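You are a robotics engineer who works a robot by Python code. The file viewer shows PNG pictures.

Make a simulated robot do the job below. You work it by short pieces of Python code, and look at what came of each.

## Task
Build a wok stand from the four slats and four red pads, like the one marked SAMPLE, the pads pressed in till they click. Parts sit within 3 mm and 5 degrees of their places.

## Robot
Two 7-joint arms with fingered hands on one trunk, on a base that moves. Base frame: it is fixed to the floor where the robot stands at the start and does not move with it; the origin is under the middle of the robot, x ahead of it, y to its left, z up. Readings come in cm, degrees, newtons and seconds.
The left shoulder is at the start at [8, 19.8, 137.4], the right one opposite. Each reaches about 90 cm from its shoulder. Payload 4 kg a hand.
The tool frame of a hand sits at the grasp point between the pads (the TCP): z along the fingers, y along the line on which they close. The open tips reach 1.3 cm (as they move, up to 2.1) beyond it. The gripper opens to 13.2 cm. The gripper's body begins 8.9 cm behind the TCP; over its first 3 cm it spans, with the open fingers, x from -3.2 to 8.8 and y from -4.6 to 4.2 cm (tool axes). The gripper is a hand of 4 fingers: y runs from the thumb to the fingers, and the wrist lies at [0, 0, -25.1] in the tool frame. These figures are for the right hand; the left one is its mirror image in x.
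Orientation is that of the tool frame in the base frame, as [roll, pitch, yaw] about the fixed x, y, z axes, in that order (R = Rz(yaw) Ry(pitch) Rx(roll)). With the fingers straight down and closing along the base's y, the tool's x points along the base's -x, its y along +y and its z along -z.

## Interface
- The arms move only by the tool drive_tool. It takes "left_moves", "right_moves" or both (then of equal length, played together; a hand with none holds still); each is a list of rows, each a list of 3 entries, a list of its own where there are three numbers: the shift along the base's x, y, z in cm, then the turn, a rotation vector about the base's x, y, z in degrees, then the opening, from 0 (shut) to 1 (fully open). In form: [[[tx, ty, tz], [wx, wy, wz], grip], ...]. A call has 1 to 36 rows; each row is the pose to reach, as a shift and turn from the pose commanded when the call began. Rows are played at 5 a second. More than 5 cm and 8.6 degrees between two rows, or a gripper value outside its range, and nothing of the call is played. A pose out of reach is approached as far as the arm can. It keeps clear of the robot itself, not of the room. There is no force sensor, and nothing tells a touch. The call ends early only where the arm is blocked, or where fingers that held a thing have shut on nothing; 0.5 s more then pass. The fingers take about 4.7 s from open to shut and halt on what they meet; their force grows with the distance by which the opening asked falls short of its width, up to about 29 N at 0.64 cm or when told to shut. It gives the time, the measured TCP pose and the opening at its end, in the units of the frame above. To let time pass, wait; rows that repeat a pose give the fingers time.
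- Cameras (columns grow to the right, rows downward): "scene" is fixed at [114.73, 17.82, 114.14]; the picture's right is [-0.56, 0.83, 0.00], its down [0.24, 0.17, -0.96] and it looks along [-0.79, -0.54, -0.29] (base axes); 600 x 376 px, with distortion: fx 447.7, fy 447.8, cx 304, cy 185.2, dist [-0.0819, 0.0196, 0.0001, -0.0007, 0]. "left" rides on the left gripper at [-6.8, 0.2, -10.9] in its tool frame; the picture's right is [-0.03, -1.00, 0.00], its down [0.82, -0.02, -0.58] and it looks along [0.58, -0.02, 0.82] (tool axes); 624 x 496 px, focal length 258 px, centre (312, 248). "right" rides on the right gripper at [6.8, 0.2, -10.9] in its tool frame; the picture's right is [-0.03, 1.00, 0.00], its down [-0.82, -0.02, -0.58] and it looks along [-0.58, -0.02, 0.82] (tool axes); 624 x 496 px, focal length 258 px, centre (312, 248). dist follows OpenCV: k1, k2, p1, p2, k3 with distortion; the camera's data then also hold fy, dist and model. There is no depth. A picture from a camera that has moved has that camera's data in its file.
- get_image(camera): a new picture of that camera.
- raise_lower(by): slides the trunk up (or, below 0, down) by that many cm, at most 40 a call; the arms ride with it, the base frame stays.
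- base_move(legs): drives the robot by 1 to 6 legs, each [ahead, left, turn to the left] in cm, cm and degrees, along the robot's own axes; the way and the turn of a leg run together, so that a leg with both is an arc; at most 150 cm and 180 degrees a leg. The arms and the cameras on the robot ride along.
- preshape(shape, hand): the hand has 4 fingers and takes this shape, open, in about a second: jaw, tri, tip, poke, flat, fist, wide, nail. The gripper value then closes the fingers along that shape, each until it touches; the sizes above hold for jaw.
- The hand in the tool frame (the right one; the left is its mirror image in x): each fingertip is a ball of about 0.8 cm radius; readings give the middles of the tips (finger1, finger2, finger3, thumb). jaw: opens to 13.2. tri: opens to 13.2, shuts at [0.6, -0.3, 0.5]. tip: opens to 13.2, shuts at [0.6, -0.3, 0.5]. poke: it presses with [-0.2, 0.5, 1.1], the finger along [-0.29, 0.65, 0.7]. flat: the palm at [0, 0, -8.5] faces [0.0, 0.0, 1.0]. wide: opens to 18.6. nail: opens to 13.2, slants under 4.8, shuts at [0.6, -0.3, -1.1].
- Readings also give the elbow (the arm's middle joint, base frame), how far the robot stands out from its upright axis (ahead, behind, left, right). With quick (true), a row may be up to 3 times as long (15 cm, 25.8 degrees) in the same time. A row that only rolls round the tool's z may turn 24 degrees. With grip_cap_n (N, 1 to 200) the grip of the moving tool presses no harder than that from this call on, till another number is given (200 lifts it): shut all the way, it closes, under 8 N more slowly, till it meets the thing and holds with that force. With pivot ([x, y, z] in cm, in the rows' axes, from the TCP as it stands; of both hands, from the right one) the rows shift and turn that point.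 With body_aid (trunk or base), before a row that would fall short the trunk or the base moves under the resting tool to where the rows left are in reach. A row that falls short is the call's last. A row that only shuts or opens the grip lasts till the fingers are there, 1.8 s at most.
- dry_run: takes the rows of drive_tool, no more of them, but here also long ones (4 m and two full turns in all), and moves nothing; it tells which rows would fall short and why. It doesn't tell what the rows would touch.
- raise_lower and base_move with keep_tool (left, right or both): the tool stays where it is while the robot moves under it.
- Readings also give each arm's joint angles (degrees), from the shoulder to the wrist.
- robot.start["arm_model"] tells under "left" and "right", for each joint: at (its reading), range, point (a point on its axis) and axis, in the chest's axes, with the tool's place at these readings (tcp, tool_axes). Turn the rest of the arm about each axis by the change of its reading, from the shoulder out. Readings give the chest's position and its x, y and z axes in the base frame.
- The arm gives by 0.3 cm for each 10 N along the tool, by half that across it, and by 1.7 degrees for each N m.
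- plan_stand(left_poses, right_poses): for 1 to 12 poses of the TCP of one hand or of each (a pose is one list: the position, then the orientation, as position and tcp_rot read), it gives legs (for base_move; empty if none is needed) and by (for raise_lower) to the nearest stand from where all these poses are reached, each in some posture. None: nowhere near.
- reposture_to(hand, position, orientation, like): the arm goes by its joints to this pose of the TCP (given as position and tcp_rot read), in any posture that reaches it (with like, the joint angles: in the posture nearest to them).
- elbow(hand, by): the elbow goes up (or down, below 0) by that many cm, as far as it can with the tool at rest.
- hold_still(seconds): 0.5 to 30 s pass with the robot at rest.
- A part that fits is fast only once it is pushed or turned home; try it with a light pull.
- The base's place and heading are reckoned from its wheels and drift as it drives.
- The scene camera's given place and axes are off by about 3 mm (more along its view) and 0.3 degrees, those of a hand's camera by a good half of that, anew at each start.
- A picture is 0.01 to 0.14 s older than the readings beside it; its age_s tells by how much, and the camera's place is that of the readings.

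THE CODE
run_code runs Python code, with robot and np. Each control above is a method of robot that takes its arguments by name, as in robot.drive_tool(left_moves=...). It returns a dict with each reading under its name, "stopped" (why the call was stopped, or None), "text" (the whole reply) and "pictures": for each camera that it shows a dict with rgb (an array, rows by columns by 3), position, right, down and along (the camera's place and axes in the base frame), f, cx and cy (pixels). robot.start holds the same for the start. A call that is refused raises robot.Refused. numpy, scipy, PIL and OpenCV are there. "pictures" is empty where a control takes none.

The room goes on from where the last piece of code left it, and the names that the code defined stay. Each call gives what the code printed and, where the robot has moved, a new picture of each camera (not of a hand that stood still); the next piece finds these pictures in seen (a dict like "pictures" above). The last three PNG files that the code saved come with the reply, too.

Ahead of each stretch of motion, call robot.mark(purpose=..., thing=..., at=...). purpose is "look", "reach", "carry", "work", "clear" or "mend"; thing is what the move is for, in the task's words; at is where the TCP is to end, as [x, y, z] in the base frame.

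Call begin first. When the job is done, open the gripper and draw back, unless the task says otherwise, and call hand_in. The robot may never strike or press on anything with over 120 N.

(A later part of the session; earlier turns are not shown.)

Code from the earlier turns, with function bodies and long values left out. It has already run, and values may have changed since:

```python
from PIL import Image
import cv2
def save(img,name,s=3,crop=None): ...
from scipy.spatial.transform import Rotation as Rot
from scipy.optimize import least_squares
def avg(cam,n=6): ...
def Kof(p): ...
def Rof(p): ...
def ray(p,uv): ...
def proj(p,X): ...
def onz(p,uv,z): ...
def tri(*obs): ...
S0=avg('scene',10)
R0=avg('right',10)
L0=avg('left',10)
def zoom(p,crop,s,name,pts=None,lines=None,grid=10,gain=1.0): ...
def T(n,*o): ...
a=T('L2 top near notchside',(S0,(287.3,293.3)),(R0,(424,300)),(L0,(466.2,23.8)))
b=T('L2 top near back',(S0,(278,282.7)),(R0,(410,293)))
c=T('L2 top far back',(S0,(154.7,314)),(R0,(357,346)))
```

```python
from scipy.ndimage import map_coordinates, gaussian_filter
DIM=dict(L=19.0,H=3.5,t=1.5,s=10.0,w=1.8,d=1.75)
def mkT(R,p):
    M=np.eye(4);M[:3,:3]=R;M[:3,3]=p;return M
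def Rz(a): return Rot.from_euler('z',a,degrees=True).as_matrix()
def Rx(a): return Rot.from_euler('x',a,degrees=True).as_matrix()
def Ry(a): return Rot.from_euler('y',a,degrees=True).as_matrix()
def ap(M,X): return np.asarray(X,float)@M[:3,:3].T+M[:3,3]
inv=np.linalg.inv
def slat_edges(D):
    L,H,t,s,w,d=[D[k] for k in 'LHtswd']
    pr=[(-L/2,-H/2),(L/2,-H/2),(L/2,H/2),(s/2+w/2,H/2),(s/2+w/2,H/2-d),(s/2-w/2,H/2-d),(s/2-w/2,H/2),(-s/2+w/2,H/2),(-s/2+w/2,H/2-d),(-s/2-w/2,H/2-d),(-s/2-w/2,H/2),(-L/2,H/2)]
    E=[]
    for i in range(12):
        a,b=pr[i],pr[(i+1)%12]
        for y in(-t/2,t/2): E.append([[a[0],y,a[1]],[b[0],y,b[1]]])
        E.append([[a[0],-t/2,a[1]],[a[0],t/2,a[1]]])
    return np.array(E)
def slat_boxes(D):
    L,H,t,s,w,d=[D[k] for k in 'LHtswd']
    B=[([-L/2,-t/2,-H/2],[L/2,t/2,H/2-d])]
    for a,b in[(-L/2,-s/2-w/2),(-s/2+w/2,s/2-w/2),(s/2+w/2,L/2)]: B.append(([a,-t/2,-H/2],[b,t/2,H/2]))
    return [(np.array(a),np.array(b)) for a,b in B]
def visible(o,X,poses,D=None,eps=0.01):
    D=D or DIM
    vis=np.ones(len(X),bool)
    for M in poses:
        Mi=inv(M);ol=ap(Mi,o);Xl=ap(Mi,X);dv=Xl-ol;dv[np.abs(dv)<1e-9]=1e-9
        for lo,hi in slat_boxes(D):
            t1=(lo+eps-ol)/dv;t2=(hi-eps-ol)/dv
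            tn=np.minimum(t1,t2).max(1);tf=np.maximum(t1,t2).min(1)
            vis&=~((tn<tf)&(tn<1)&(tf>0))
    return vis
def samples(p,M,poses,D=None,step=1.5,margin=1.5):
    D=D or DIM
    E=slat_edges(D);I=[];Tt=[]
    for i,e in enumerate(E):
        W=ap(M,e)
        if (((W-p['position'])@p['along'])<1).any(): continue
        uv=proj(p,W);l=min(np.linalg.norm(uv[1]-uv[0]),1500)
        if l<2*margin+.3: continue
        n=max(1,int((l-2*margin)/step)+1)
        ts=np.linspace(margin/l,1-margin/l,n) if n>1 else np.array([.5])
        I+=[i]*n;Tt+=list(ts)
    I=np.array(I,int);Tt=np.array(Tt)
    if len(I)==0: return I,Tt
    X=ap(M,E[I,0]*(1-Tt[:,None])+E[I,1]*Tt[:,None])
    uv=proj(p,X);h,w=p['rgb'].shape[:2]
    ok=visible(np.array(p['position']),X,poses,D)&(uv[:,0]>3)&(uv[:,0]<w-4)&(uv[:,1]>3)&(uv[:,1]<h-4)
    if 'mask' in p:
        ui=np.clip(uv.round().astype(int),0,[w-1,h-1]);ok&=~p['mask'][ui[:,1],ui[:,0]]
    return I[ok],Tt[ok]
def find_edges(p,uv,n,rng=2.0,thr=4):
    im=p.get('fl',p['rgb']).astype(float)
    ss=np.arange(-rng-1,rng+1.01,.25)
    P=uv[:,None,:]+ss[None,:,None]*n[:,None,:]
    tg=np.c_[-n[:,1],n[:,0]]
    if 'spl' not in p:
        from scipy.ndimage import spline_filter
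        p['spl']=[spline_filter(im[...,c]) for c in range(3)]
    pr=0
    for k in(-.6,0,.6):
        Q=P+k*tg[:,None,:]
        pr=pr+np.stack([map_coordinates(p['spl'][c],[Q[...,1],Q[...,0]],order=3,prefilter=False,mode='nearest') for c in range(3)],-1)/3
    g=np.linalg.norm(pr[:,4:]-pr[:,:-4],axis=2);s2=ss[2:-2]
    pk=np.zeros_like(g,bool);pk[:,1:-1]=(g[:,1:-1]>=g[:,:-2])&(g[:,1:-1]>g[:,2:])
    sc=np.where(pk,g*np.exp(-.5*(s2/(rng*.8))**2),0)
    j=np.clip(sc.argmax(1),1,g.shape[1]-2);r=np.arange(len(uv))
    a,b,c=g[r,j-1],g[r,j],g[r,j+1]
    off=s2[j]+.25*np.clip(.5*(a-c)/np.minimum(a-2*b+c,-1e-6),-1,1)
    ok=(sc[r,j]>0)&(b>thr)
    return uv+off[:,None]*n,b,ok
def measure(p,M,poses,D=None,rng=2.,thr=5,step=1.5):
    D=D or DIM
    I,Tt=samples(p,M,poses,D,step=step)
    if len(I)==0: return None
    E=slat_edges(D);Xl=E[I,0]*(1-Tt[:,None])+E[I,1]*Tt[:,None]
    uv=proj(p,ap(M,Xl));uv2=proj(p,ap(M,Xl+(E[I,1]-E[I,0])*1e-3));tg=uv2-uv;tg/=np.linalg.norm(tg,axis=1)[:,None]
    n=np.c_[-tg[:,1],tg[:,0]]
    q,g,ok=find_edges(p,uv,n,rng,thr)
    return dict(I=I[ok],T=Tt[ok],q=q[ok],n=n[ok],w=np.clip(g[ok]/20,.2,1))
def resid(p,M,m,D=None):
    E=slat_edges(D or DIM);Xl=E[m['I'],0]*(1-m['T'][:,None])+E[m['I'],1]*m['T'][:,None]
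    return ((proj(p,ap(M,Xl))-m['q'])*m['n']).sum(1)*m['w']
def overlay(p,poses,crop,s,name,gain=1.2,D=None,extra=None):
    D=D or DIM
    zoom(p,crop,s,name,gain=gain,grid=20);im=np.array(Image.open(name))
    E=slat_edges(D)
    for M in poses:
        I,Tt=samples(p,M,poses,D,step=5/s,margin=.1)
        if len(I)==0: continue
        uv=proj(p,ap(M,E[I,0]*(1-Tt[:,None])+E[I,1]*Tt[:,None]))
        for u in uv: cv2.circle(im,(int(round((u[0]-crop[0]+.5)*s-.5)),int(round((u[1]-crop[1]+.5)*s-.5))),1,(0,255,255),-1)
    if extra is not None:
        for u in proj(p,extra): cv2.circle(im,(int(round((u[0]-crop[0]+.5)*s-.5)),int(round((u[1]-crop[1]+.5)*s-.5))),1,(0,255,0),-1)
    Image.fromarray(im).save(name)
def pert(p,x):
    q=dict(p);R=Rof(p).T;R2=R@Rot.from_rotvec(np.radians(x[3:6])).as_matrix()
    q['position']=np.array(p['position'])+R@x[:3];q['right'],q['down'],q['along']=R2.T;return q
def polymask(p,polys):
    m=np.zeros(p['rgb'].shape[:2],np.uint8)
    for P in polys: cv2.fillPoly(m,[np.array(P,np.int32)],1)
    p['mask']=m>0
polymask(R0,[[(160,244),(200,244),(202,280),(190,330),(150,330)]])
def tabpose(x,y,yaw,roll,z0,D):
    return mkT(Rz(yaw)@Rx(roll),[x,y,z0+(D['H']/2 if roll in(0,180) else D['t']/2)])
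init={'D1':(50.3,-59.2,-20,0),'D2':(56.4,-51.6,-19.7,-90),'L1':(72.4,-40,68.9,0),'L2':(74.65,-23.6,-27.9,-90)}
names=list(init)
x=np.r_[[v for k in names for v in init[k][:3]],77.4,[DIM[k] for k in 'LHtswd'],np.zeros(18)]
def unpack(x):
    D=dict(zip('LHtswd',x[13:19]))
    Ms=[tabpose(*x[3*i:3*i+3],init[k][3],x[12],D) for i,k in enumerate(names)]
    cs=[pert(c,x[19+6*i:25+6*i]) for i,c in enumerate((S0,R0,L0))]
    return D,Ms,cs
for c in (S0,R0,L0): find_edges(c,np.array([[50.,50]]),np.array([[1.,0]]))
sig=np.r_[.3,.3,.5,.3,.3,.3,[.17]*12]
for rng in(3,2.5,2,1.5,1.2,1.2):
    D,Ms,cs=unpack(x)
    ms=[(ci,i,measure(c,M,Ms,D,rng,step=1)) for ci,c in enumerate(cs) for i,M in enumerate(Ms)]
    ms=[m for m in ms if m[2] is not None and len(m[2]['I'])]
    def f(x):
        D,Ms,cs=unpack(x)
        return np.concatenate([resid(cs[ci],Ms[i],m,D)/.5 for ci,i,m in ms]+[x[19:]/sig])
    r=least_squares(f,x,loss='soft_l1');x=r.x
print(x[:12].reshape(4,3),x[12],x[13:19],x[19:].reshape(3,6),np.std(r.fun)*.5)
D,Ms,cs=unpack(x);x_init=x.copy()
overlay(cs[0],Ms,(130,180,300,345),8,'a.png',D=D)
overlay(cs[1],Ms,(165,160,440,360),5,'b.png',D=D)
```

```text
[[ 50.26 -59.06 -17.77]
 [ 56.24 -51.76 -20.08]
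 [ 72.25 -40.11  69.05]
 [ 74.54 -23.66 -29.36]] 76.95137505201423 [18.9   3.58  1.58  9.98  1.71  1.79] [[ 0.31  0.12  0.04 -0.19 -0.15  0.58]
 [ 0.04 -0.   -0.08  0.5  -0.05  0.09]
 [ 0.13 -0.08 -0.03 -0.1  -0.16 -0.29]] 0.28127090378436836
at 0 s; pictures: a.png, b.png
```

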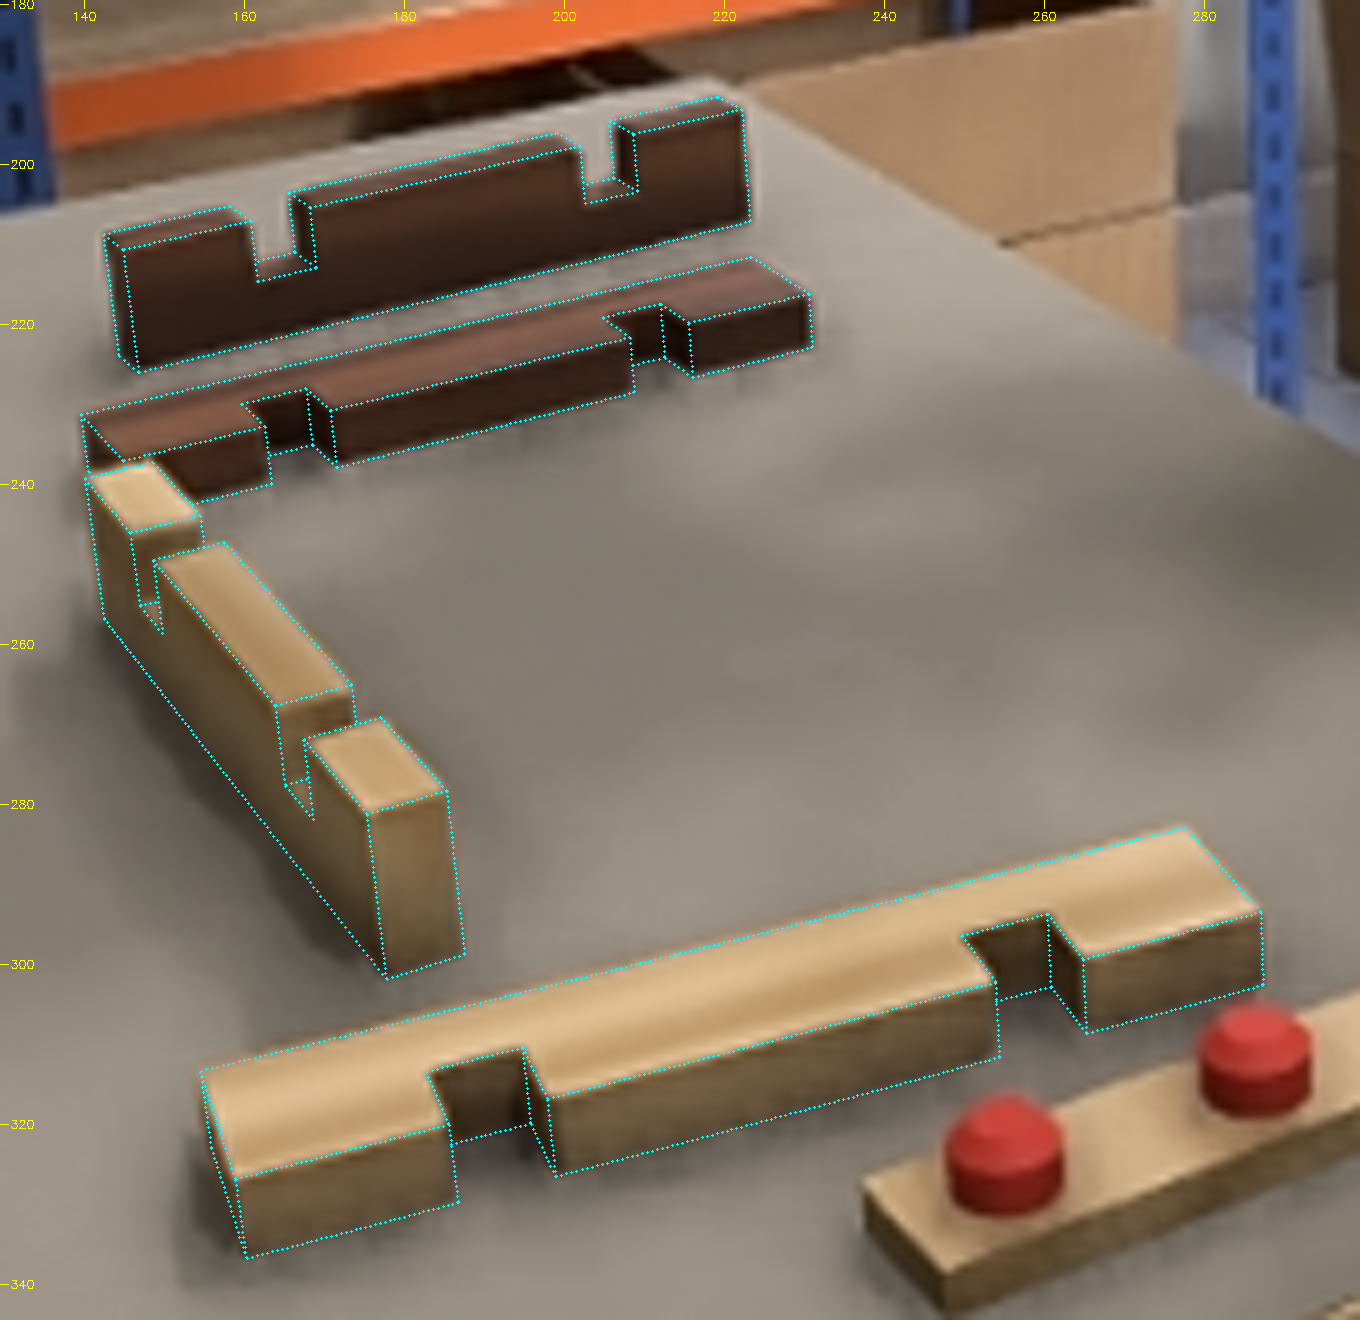

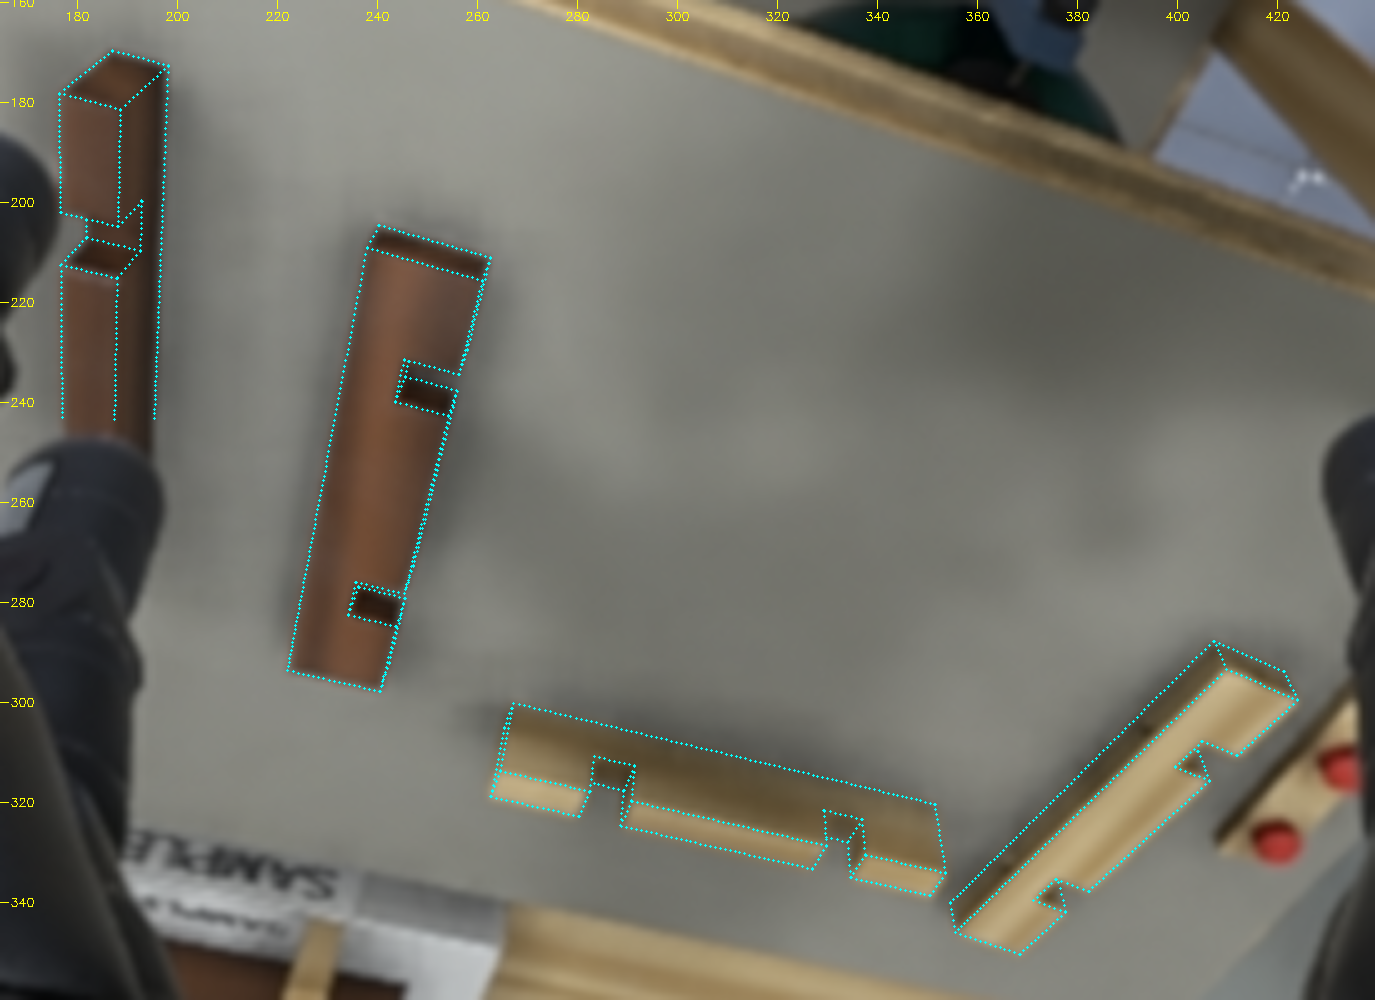

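```python
DIM.update(D); Z0=77.15
SL=dict(zip(names,Ms))
Sc,Rc,Lc=cs
for n,c,uv in[('near-left',Sc,(403.5,297.3)),('near-left',Lc,(283,129)),('near-right',Sc,(218,189)),('near-right R',Rc,(85,96)),('far-right',Sc,(55.7,221.3)),('far-left',Rc,(396,367))]:
    print(n,onz(c,uv,77.0))
print('table frame corner',tri((Sc,(413.5,307)),(Lc,(269,128))))
print('base front',[onz(Lc,(292,181),z) for z in(3,10,20)],[onz(Lc,(292,200),z) for z in(10,20,25)])
print('base right side',[onz(Rc,(400,39),z) for z in(3,10,20)],[onz(Rc,(365,5),z) for z in(3,10,20)])
for uv in[(255.2,319),(286.6,307.5),(315.3,296.6),(341.8,286.3)]: print('pad',onz(Sc,uv,79.3))
AM=robot.start['arm_model']
def fk(side,q,pts=False):
    m=AM[side];M=np.eye(4);P=[];A=[]
    for i in range(7):
        a=np.array(m['axis'][i]);a=a/np.linalg.norm(a);p=np.array(m['point'][i])
        P.append(ap(M,p));A.append(M[:3,:3]@a)
        R=Rot.from_rotvec(a*np.radians(q[i]-m['at'][i])).as_matrix()
        M=M@mkT(R,p-R@p)
    T0=mkT(np.array(m['tool_axes']).T,m['tcp'])
    return (M@T0,np.array(P),np.array(A)) if pts else M@T0
for s in('left','right'):
    print(fk(s,np.zeros(7),True))
zoom(L0,(200,150,400,410),4,'a.png');zoom(S0,(230,0,600,200),4,'b.png')
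```

```text
near-left [56.34 -3.24 77.  ]
near-left [55.72 -3.31 77.  ]
near-right [ 31.78 -66.74  77.  ]
near-right R [ 31.48 -66.83  77.  ]
far-right [ 69.59 -81.36  77.  ]
far-left [ 93.41 -18.41  77.  ]
table frame corner (array([55.58, -1.59, 75.44]), [array([ 1.2, -0.2]), array([ 1.3, -0.7])])
base front [array([21.05,  1.36,  3.  ]), array([23.73,  0.82, 10.  ]), array([27.57,  0.07, 20.  ])] [array([15.47,  0.96, 10.  ]), array([20.14,  0.19, 20.  ]), array([22.47, -0.2 , 25.  ])]
base right side [array([22.02, -8.61,  3.  ]), array([ 22.49, -10.48,  10.  ]), array([ 23.16, -13.16,  20.  ])] [array([ 13.27, -21.12,   3.  ]), array([ 14.29, -22.21,  10.  ]), array([ 15.74, -23.76,  20.  ])]
pad [ 75.82 -16.45  79.3 ]
pad [ 71.25 -14.58  79.3 ]
pad [ 66.65 -12.78  79.3 ]
pad [ 62.01 -11.    79.3 ]
(array([[  0.  ,   1.  ,   0.  ,   7.88],
       [  1.  ,  -0.  ,  -0.  ,  19.82],
       [ -0.  ,   0.  ,  -1.  , -89.23],
       [  0.  ,   0.  ,   0.  ,   1.  ]]), array([[  7.69,  19.93,  10.01],
       [  7.71,  19.92,   0.01],
       [  7.75,  19.9 , -16.79],
       [ 11.38,  19.88, -33.57],
       [  7.79,  19.87, -43.34],
       [  7.83,  19.84, -64.09],
       [  7.84,  19.83, -71.09]]), array([[-0.  ,  0.  ,  1.  ],
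       [-0.  , -1.  ,  0.  ],
       [-0.  , -1.  ,  0.  ],
       [-0.  , -1.  ,  0.  ],
       [-0.  ,  0.  ,  1.  ],
       [-0.  , -0.87,  0.5 ],
       [-0.  ,  0.  ,  1.  ]]))
(array([[  0.  ,   1.  ,   0.  ,   7.92],
       [  1.  ,  -0.  ,  -0.  , -19.7 ],
       [ -0.  ,   0.  ,  -1.  , -89.18],
       [  0.  ,   0.  ,   0.  ,   1.  ]]), array([[  7.69, -19.58,  10.06],
       [  7.71, -19.59,   0.05],
       [  7.74, -19.61, -16.74],
       [ 11.38, -19.63, -33.53],
       [  7.81, -19.64, -43.3 ],
       [  7.86, -19.68, -64.05],
       [  7.87, -19.69, -71.05]]), array([[ 0.  , -0.  , -1.  ],
       [ 0.  , -1.  ,  0.  ],
       [ 0.  , -1.  ,  0.  ],
       [ 0.  , -1.  ,  0.  ],
       [ 0.  , -0.  , -1.  ],
       [ 0.  , -0.87, -0.5 ],
       [ 0.  , -0.  , -1.  ]]))
at 0 s; pictures: a.png, b.png
```

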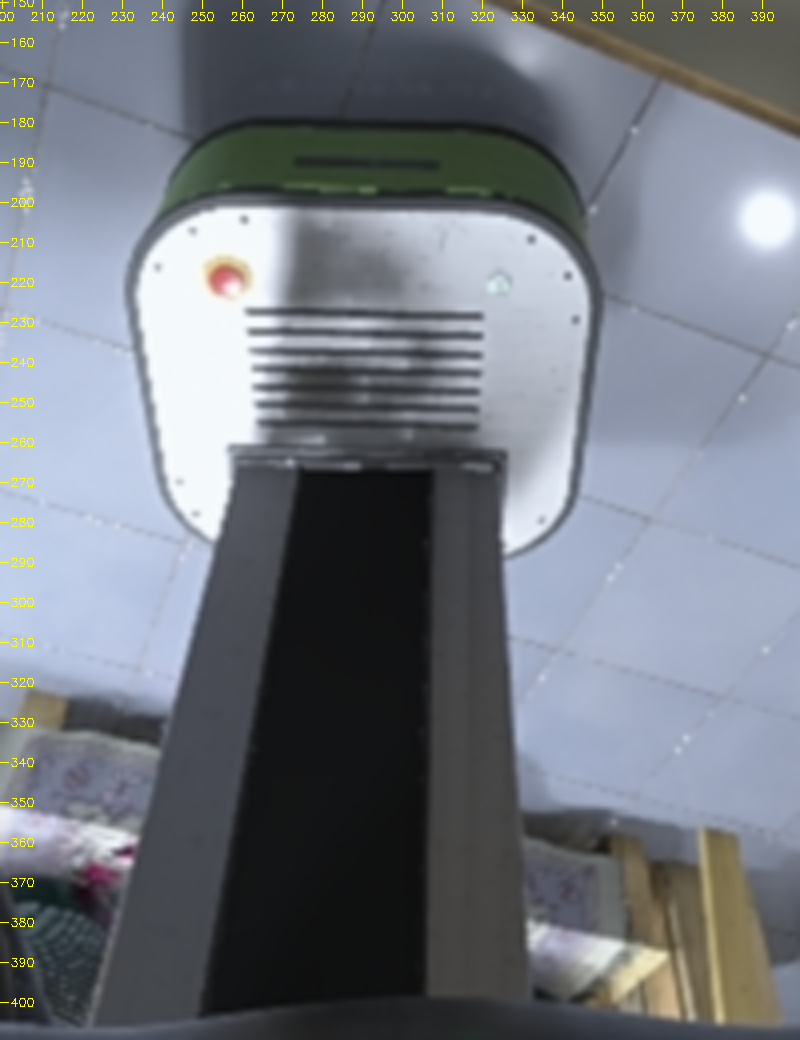

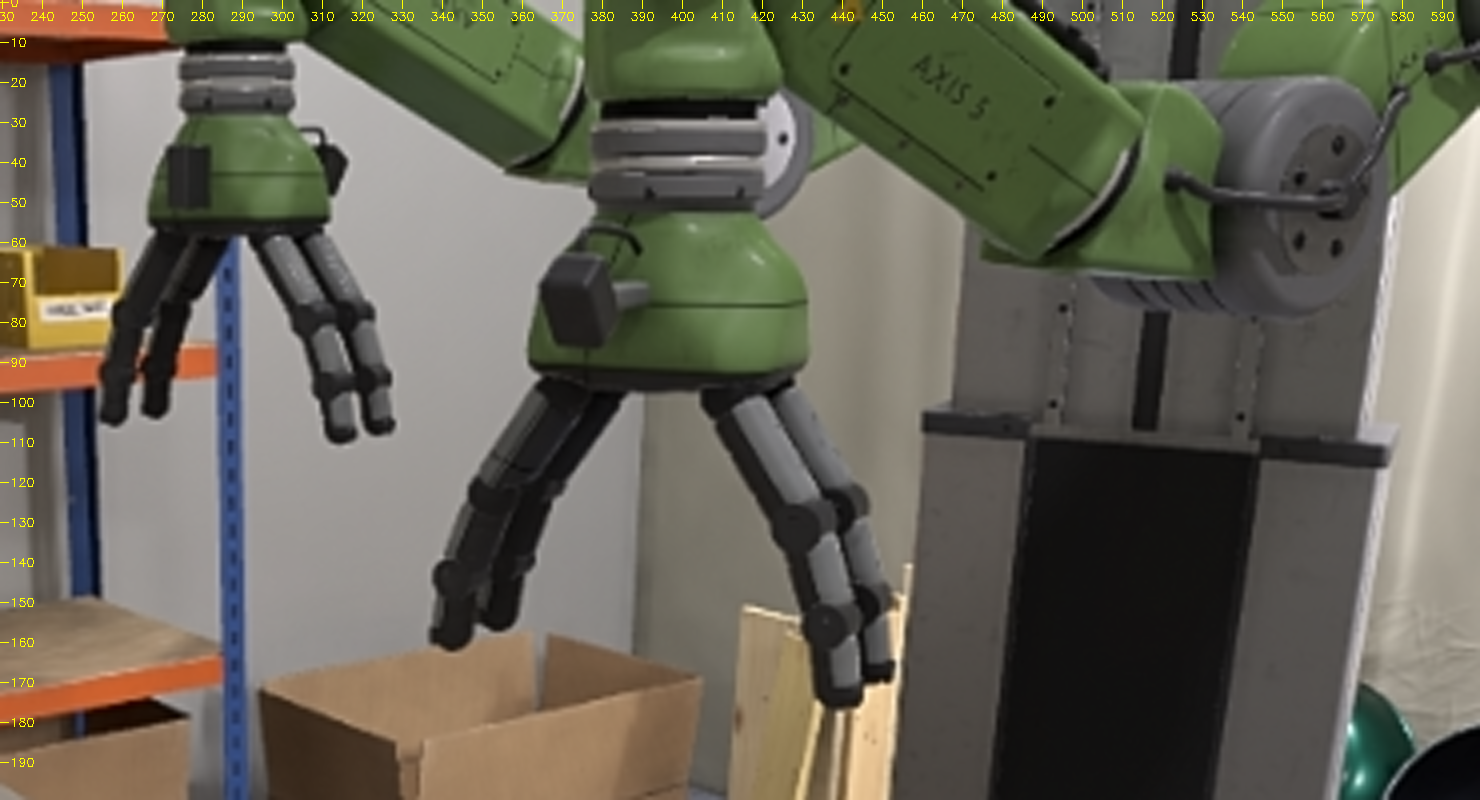

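```python
TAB=mkT(Rz(-21),[55.7,-3.3,0])
for k in names: 
    M=inv(TAB)@SL[k];print(k,M[:3,3],np.degrees(np.arctan2(M[1,0],M[0,0])))
def down(psi): return Rz(psi)@np.diag([1,-1,-1.])
def ik(side,Tc,q0,it=40):
    q=np.array(q0,float);rg=np.array(AM[side]['range'])
    for _ in range(it):
        M,P,A=fk(side,q,True)
        e=np.r_[Tc[:3,3]-M[:3,3],20*Rot.from_matrix(Tc[:3,:3]@M[:3,:3].T).as_rotvec()]
        if np.linalg.norm(e)<.02: break
        J=np.r_[np.cross(A,M[:3,3]-P).T,20*A.T]
        w=np.clip(np.minimum(q-rg[:,0],rg[:,1]-q)/25,.03,1)
        dq=J.T@np.linalg.solve(J@J.T+.3*np.eye(6),e)
        w=np.where(np.sign(dq)==np.sign(rg.mean(1)-q),1,w)
        dq=w*(J.T@np.linalg.solve((J*w)@J.T+.3*np.eye(6),e))
        q=np.clip(q+np.degrees(dq)*min(1,.2/max(np.abs(dq).max(),1e-9)),rg[:,0],rg[:,1])
    return q,np.linalg.norm(e)
def interp(A,B,t):
    rv=Rot.from_matrix(B[:3,:3]@A[:3,:3].T).as_rotvec()
    return mkT(Rot.from_rotvec(rv*t).as_matrix()@A[:3,:3],A[:3,3]*(1-t)+B[:3,3]*t)
def sim(side,chest,W,q=None):
    q=np.array(AM[side]['at'] if q is None else q);cur=chest@fk(side,q)
    for n,Tt in W:
        em=0
        for t in np.linspace(0,1,12)[1:]:
            q,e=ik(side,inv(chest)@interp(cur,Tt,t),q);em=max(em,e)
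        cur=Tt;print(side,n,q.round(0),'err %.2f'%em,'elbow',ap(chest,fk(side,q,True)[1][3]).round(0))
ch=mkT(np.eye(3),[-33,-40,124])
for ps in(90,270):
    sim('right',ch,[('D2',mkT(down(181),[13,-45,78.6])),('HO',mkT(Rx(45)@down(180),[10,-42,92])),('L2place',mkT(down(ps),[20,-49,80.5])),('HO1',mkT(Rx(90)@down(ps),[18,-40,102])),('L1place',mkT(down(ps),[10,-49,80.5]))])
    sim('left',ch,[('HO',mkT(Rx(-45)@down(180),[16,-42,92])),('D2place',mkT(down(183),[15,-44,80.5])),('L2',mkT(down(172),[20,-11.5,78.6])),('HO',mkT(Rx(-45)@down(180),[12,-38,95])),('L1',mkT(down(ps),[29,-25,80.5])),('HO1',mkT(Rx(-90)@down(ps),[18,-40,102])),('pad1',mkT(down(ps),[23.4,-5,80])),('padfar',mkT(down(ps),[20,-54,82]))])
    print()
```

```text
D1 [ 14.9  -54.    78.74] 3.227255186307619
D2 [ 17.87 -45.05  77.74] 0.9208937739312978
L1 [ 28.64 -28.44  78.74] 90.04608075460095
L2 [ 24.88 -12.26  77.74] -8.35644532068328
right D2 [-21.  -0.  31.  83. 117. 151.  47.] err 0.00 elbow [-14. -55.  95.]
right HO [  0.  -3.  26. 105. 163. 159.  50.] err 0.01 elbow [-16. -60.  93.]
right L2place [-13.  17.  17.  81. 115. 153. 129.] err 0.00 elbow [ -8. -56.  96.]
right HO1 [ 23.  20. -12. 121. 164. 143. 166.] err 34.54 elbow [-14. -64.  92.]
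right L1place [-17. -14.  46.  84. 112. 157. 129.] err 27.75 elbow [-18. -57.  95.]
left HO [  -6.   27.  -12.  114.  164.  149. -118.] err 2.61 elbow [-10. -22.  94.]
left D2place [ -31.   33.  -15.   98.  111.  159. -126.] err 0.00 elbow [-10. -29.  95.]
left L2 [  11.   36.  -24.  102.  117.  151. -171.] err 0.02 elbow [ -9. -17.  95.]
left HO [   6.   20.  -12.  129. -164.  164. -134.] err 73.88 elbow [-13. -19.  92.]
left L1 [  10.   61.  -12.   59. -164.  164. -172.] err 44.92 elbow [  4. -15. 108.]
left HO1 [   7.   24.  -12.  102. -127.  118. -172.] err 40.93 elbow [-11. -18.  93.]
left pad1 [  31.   55.   -5.   57. -164.  164. -172.] err 47.54 elbow [ -0.  -5. 107.]
left padfar [ -20.   50.  -12.   84. -164.  164. -172.] err 44.58 elbow [ -1. -29. 102.]

right D2 [-21.  -0.  31.  83. 117. 151.  47.] err 0.00 elbow [-14. -55.  95.]
right HO [  0.  -3.  26. 105. 163. 159.  50.] err 0.01 elbow [-16. -60.  93.]
right L2place [-13.   0.  57.  48. 131. 133. -36.] err 0.01 elbow [-10. -56. 101.]
right HO1 [ 23.  20. -12. 121. 164. 143. -14.] err 34.55 elbow [-14. -64.  92.]
right L1place [-17. -14.  46.  84. 112. 157. -51.] err 27.76 elbow [-18. -57.  95.]
left HO [  -6.   27.  -12.  114.  164.  149. -118.] err 2.61 elbow [-10. -22.  94.]
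left D2place [ -31.   33.  -15.   98.  111.  159. -126.] err 0.00 elbow [-10. -29.  95.]
left L2 [  11.   36.  -24.  102.  117.  151. -171.] err 0.02 elbow [ -9. -17.  95.]
left HO [   6.   20.  -12.  129. -164.  164. -134.] err 73.88 elbow [-13. -19.  92.]
left L1 [  17.   24.  -12.  124. -164.  164.  -91.] err 45.02 elbow [-12. -16.  93.]
left HO1 [   7.   32.  -26.  107. -128.  119.  -17.] err 40.17 elbow [-11. -18.  93.]
left pad1 [  40.   17.  -12.  132. -164.  164. -116.] err 45.10 elbow [-18. -14.  92.]
left padfar [ -16.   28.  -12.  120. -164.  164.  -59.] err 45.31 elbow [-10. -24.  94.]
at 0 s; pictures: none, as the robot has not moved
```

```python
tgt=ap(TAB,[-33,-40,0]);x0,y0,h0=robot.start['robot x, y, heading']
th=-21-h0;disp=Rz(-h0-th/2)@(tgt-[x0,y0,0])/np.sinc(th/360)
print(tgt,disp,th)
g=ap(SL['D2'],[-5.3,0,0])
robot.mark(purpose='reach',thing='the flat dark slat',at=[float(g[0]),float(g[1]),78.7])
def show(r):
    global last
    last=r
    for k in r:
        if k not in('pictures','text','stands out','chest axes'): print(k,r[k])
r=robot.base_move(legs=[[float(disp[0]),float(disp[1]),float(th)]]);show(r)
S1=avg('scene');R1=avg('right');L1=avg('left');rd1=r
```

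```text
[ 10.56 -28.82   0.  ] [ 15.94 -26.63   0.  ] -20.7
stopped None
time 2.7
left_position [59.44, -55.08, 98.78]
left_tcp_rot [179.8, -0.2, 159.0]
left_opening 13.2
left_shape jaw
left_fingertips [[-1.79, 7.38, 0.46], [1.78, 7.39, 0.56], [1.89, -7.41, 0.51], [-1.84, -7.44, 0.42]]
left_joint angles [-29.5, 38.7, 4.0, 72.5, 114.4, 154.4, -126.1]
left_elbow [40.78, -32.38, 114.35]
right_position [30.66, -78.32, 103.1]
right_tcp_rot [179.8, -0.1, 158.9]
right_opening 13.19
right_shape jaw
right_fingertips [[1.81, 7.38, 0.5], [-1.79, 7.42, 0.52], [-1.8, -7.4, 0.5], [1.85, -7.39, 0.45]]
right_joint angles [33.9, -38.9, 92.8, 64.2, 105.8, 163.9, -18.0]
right_elbow [14.15, -54.43, 117.45]
trunk travel left (down, up) [-78.3, 5.7]
robot x, y, heading [10.42, -28.78, -21.0]
chest position [10.84, -29.48, 137.47]
at 3 s; pictures: scene, right, left
```

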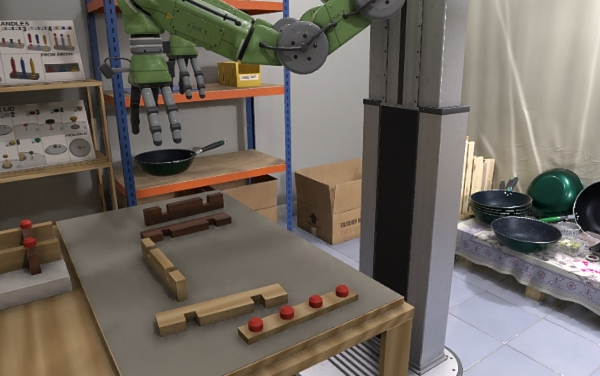

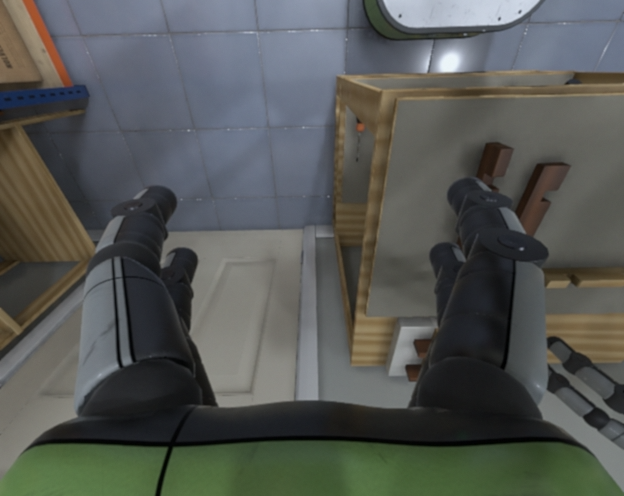

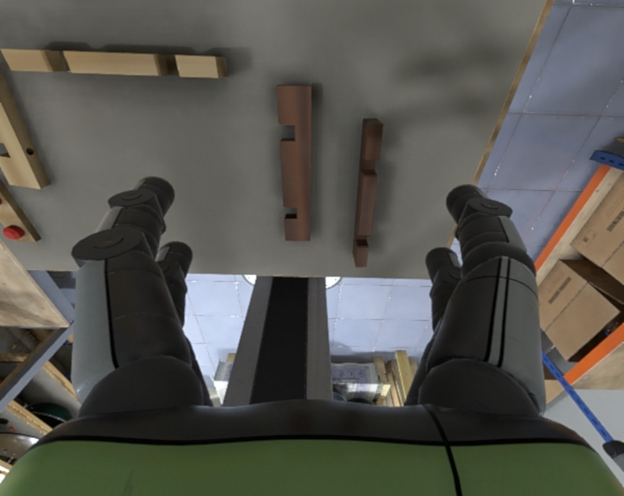

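```python
def woody(p,uv):
    c=np.stack([map_coordinates(p['spl'][k],[uv[:,1],uv[:,0]],order=3,prefilter=False,mode='nearest') for k in range(3)],-1)
    return ((c[:,0]-c[:,2])/(c[:,0]+c[:,2]+10)>.13)&(c[:,0]>c[:,1])
def measure2(p,M,poses,D=None,rng=2.,thr=5,step=2.):
    m=measure(p,M,poses,D,rng,thr,step)
    if m is None or len(m['I'])==0: return None
    ok=woody(p,m['q']+2*m['n'])|woody(p,m['q']-2*m['n'])
    m={k:v[ok] for k,v in m.items()}
    if len(m['I'])==0: return None
    cnt=np.bincount(m['I'],minlength=36)[m['I']]
    m['w']=m['w']*np.sqrt(np.minimum(1,8/cnt))
    return m
def prep(p,cam,rd=None,old=False):
    find_edges(p,np.array([[50.,50]]),np.array([[1.,0]]))
    if 'cam' not in p:
        p['cam']=cam;p['old']=old;p['rd']=rd
        if cam!='scene': p['cx']-=.5;p['cy']-=.5
    return p
def movecam(p,M):
    q=dict(p);q['position']=ap(M,p['position']);q['right'],q['down'],q['along']=(M[:3,:3]@Rof(p).T).T;return q
def d6(x): return mkT(Rot.from_rotvec(np.radians(x[3:6])).as_matrix(),x[:3])
CAMT={'right':mkT(Rof(dict(right=[-.0256,.9997,0],down=[-.8163,-.0208,-.5772],along=[-.5771,-.0148,.8166])).T,[6.8,.2,-10.9])}
def tcp(rd,s): return mkT(Rot.from_euler('xyz',rd[s+'_tcp_rot'],degrees=True).as_matrix(),rd[s+'_position'])
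def camT(p): return mkT(Rof(p).T,p['position'])
PAR={'scene':np.zeros(6),'left':np.zeros(6),'right':np.zeros(6),'odo':np.zeros(3),'dim':np.array([DIM[k] for k in 'LHtswd']),'z0':np.array([77.1])}
SIG={'scene':np.r_[.3,.3,.5,.3,.3,.3],'left':np.ones(6)*.17,'right':np.ones(6)*.17,'odo':np.r_[1,1,1.]}
OBJ={}
for i,k in enumerate(names): PAR[k]=x_init[3*i:3*i+3].copy();OBJ[k]=('tab',init[k][3])
VIEWS={}
def addview(n,p,cam,objs,rd=None,old=False):
    VIEWS[n]=(prep(p,cam,rd,old),objs)
    if cam!='scene': PAR['v'+n]=np.zeros(6);SIG['v'+n]=np.r_[.03,.03,.03,.06,.06,.06]
def getcam(n,P=None):
    P=P or PAR;p=VIEWS[n][0];q=pert(p,P[p['cam']]+P.get('v'+n,0))
    if p['old'] or p['cam']=='scene':
        o=P['odo'];c=np.array([60,-40,0.]);R=Rz(o[2]);q=movecam(q,mkT(R,c-R@c+[o[0],o[1],0]))
    return q
def getD(P=None): return dict(zip('LHtswd',(P or PAR)['dim']))
def getobj(k,n=None,P=None):
    P=P or PAR;o=OBJ[k]
    if o[0]=='tab': return tabpose(*P[k],o[1],P['z0'][0],getD(P))
    if o[0]=='free': return o[1]@d6(P[k])
    if o[0]=='hand': return handpose(o[1],n,P)@o[2]@d6(P[k])
def bundle(views,free,rngs=(3,2,1.5,1.2),verbose=True):
    free=list(free)+['v'+n for n in views if 'v'+n in PAR]
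    idx=np.cumsum([0]+[len(PAR[k]) for k in free])
    def un(x):
        P=dict(PAR)
        for i,k in enumerate(free): P[k]=x[idx[i]:idx[i+1]]
        return P
    for rng in rngs:
        ms={}
        for n in views:
            c=getcam(n);Ms=[getobj(k,n) for k in VIEWS[n][1]]
            ms[n]=[(k,measure2(c,M,Ms,getD(),rng)) for k,M in zip(VIEWS[n][1],Ms)]
            ms[n]=[m for m in ms[n] if m[1] is not None]
        def f(x):
            P=un(x);D=getD(P);E=slat_edges(D);out=[]
            for n in views:
                c=getcam(n,P)
                for k,m in ms[n]:
                    Xl=E[m['I'],0]*(1-m['T'][:,None])+E[m['I'],1]*m['T'][:,None]
                    out.append(((proj(c,ap(getobj(k,n,P),Xl))-m['q'])*m['n']).sum(1)*m['w']/.3)
            out+=[P[k]/SIG[k] for k in free if k in SIG]
            return np.concatenate(out)
        npri=sum(len(PAR[k]) for k in free if k in SIG)
        def loss(z):
            rho=np.array([np.log1p(z),1/(1+z),0*z])
            if npri: rho[0,-npri:]=z[-npri:];rho[1,-npri:]=1
            return rho
        r=least_squares(f,np.concatenate([PAR[k] for k in free]),loss=loss,max_nfev=8)
        PAR.update({k:v.copy() for k,v in un(r.x).items()})
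    DIM.update(getD())
    sd=np.sqrt(np.diag(np.linalg.pinv(r.jac.T@r.jac)))
    if verbose:
        for i,k in enumerate(free): print(k,np.round(PAR[k],3).tolist(),'+-',sd[idx[i]:idx[i+1]])
        print('n',len(r.fun),'med',np.median(np.abs(r.fun))*.3)
addview('S0',S0,'scene',names);addview('R0',R0,'right',names,robot.start,True);addview('L0',L0,'left',names,robot.start,True)
addview('R1',R1,'right',names,rd1);addview('L1',L1,'left',names,rd1)
overlay(getcam('L1'),[getobj(k) for k in names],(0,30,400,290),4,'a.png')
for n in('R0','R1','L0','L1'):
    p=VIEWS[n][0];print(n);print(np.round(inv(tcp(p['rd'],p['cam']))@camT(p),4).tolist())
```

```text
R0
[[-0.0256, -0.8163, -0.5771, 6.84], [0.9997, -0.0188, -0.0176, 0.2581], [0.0035, -0.5773, 0.8165, -10.9092], [0.0, 0.0, 0.0, 1.0]]
R1
[[-0.0247, -0.8166, -0.5767, 6.7295], [0.9997, -0.0204, -0.0139, 0.1504], [-0.0004, -0.5768, 0.8169, -11.0478], [0.0, 0.0, 0.0, 1.0]]
L0
[[-0.024, 0.8169, 0.5763, -6.8711], [-0.9997, -0.0192, -0.0144, 0.1671], [-0.0007, -0.5765, 0.8171, -10.9817], [0.0, 0.0, 0.0, 1.0]]
L1
[[-0.0244, 0.8157, 0.578, -7.0777], [-0.9997, -0.0195, -0.0146, 0.2525], [-0.0007, -0.5782, 0.8159, -10.924], [0.0, 0.0, 0.0, 1.0]]
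at 3 s; pictures: a.png
```

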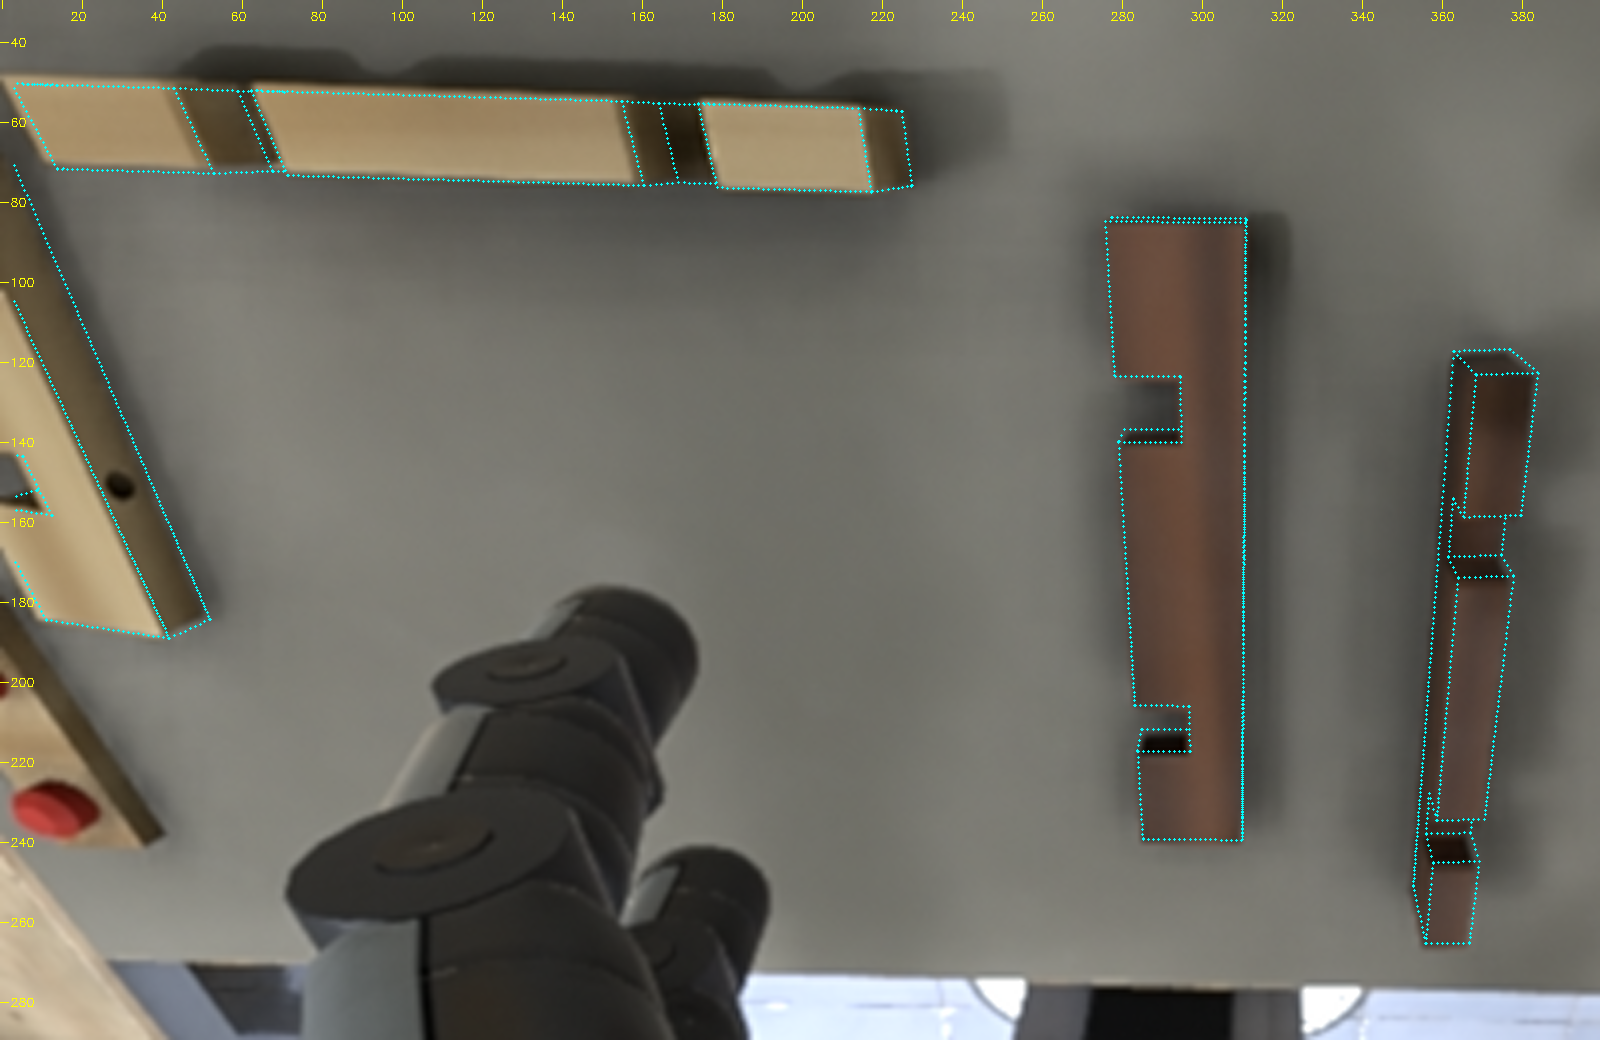

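```python
for n in('R0','R1','L0','L1'):
    p=VIEWS[n][0];o=p['rd']['robot x, y, heading'];M=inv(mkT(Rz(o[2]),[o[0],o[1],0]))@camT(p);print(n,M[:3,3],np.round(Rot.from_matrix(M[:3,:3]).as_euler('xyz',degrees=True),2))
print(seen['left']['position'],L1['position'])
for n in VIEWS:
    if 'v'+n in SIG: SIG['v'+n]=np.r_[.06,.06,.06,.08,.08,.08]
import time;t=time.time()
bundle(list(VIEWS),['scene','left','right','odo','dim','z0']+names,rngs=(3,2.5,2,1.5,1.2));print(time.time()-t)
overlay(getcam('L1'),[getobj(k) for k in names],(0,30,400,290),4,'a.png')
overlay(getcam('R1'),[getobj(k) for k in names],(440,120,624,310),6,'b.png')
```

```text
R0 [ 29.86 -38.44 114.25] [144.74   0.    88.84]
R1 [ 29.94 -38.87 114.16] [144.88  -0.22  88.48]
L0 [ 62.07  -6.44 109.84] [144.7    0.06 -88.23]
L1 [ 62.31  -6.77 109.68] [144.48   0.17 -88.6 ]
[ 66.16 -57.43 109.68] [ 66.16 -57.43 109.68]
scene [0.094, 0.013, -0.081, -0.142, -0.1, 0.416] +- [0.17 0.14 0.32 0.03 0.1  0.05]
left [0.028, -0.009, 0.017, 0.322, 0.086, -0.087] +- [0.13 0.13 0.12 0.08 0.08 0.1 ]
right [-0.001, 0.018, -0.012, 0.195, -0.134, 0.09] +- [0.14 0.14 0.13 0.08 0.08 0.1 ]
odo [-0.029, -0.14, -0.164] +- [0.12 0.2  0.09]
dim [18.914, 3.561, 1.595, 9.967, 1.685, 1.775] +- [0.08 0.02 0.01 0.04 0.01 0.01]
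z0 [77.128] +- [0.18]
D1 [50.37, -59.122, -17.766] +- [0.13 0.13 0.12]
D2 [56.307, -51.876, -20.139] +- [0.13 0.14 0.13]
L1 [72.372, -40.322, 68.901] +- [0.16 0.16 0.12]
L2 [74.701, -23.862, -29.261] +- [0.18 0.21 0.14]
vR0 [-0.009, -0.043, 0.012, 0.129, 0.019, -0.05] +- [0.06 0.05 0.05 0.07 0.06 0.07]
vL0 [-0.003, -0.032, -0.006, 0.013, -0.084, -0.012] +- [0.05 0.06 0.05 0.07 0.07 0.07]
vR1 [0.009, 0.045, -0.014, -0.086, -0.049, 0.07] +- [0.06 0.05 0.05 0.07 0.07 0.07]
vL1 [0.007, 0.031, 0.008, 0.058, 0.103, -0.007] +- [0.06 0.05 0.05 0.07 0.07 0.07]
n 2608 med 0.10016031044971423
4.115859746932983
at 3 s; pictures: a.png, b.png
```

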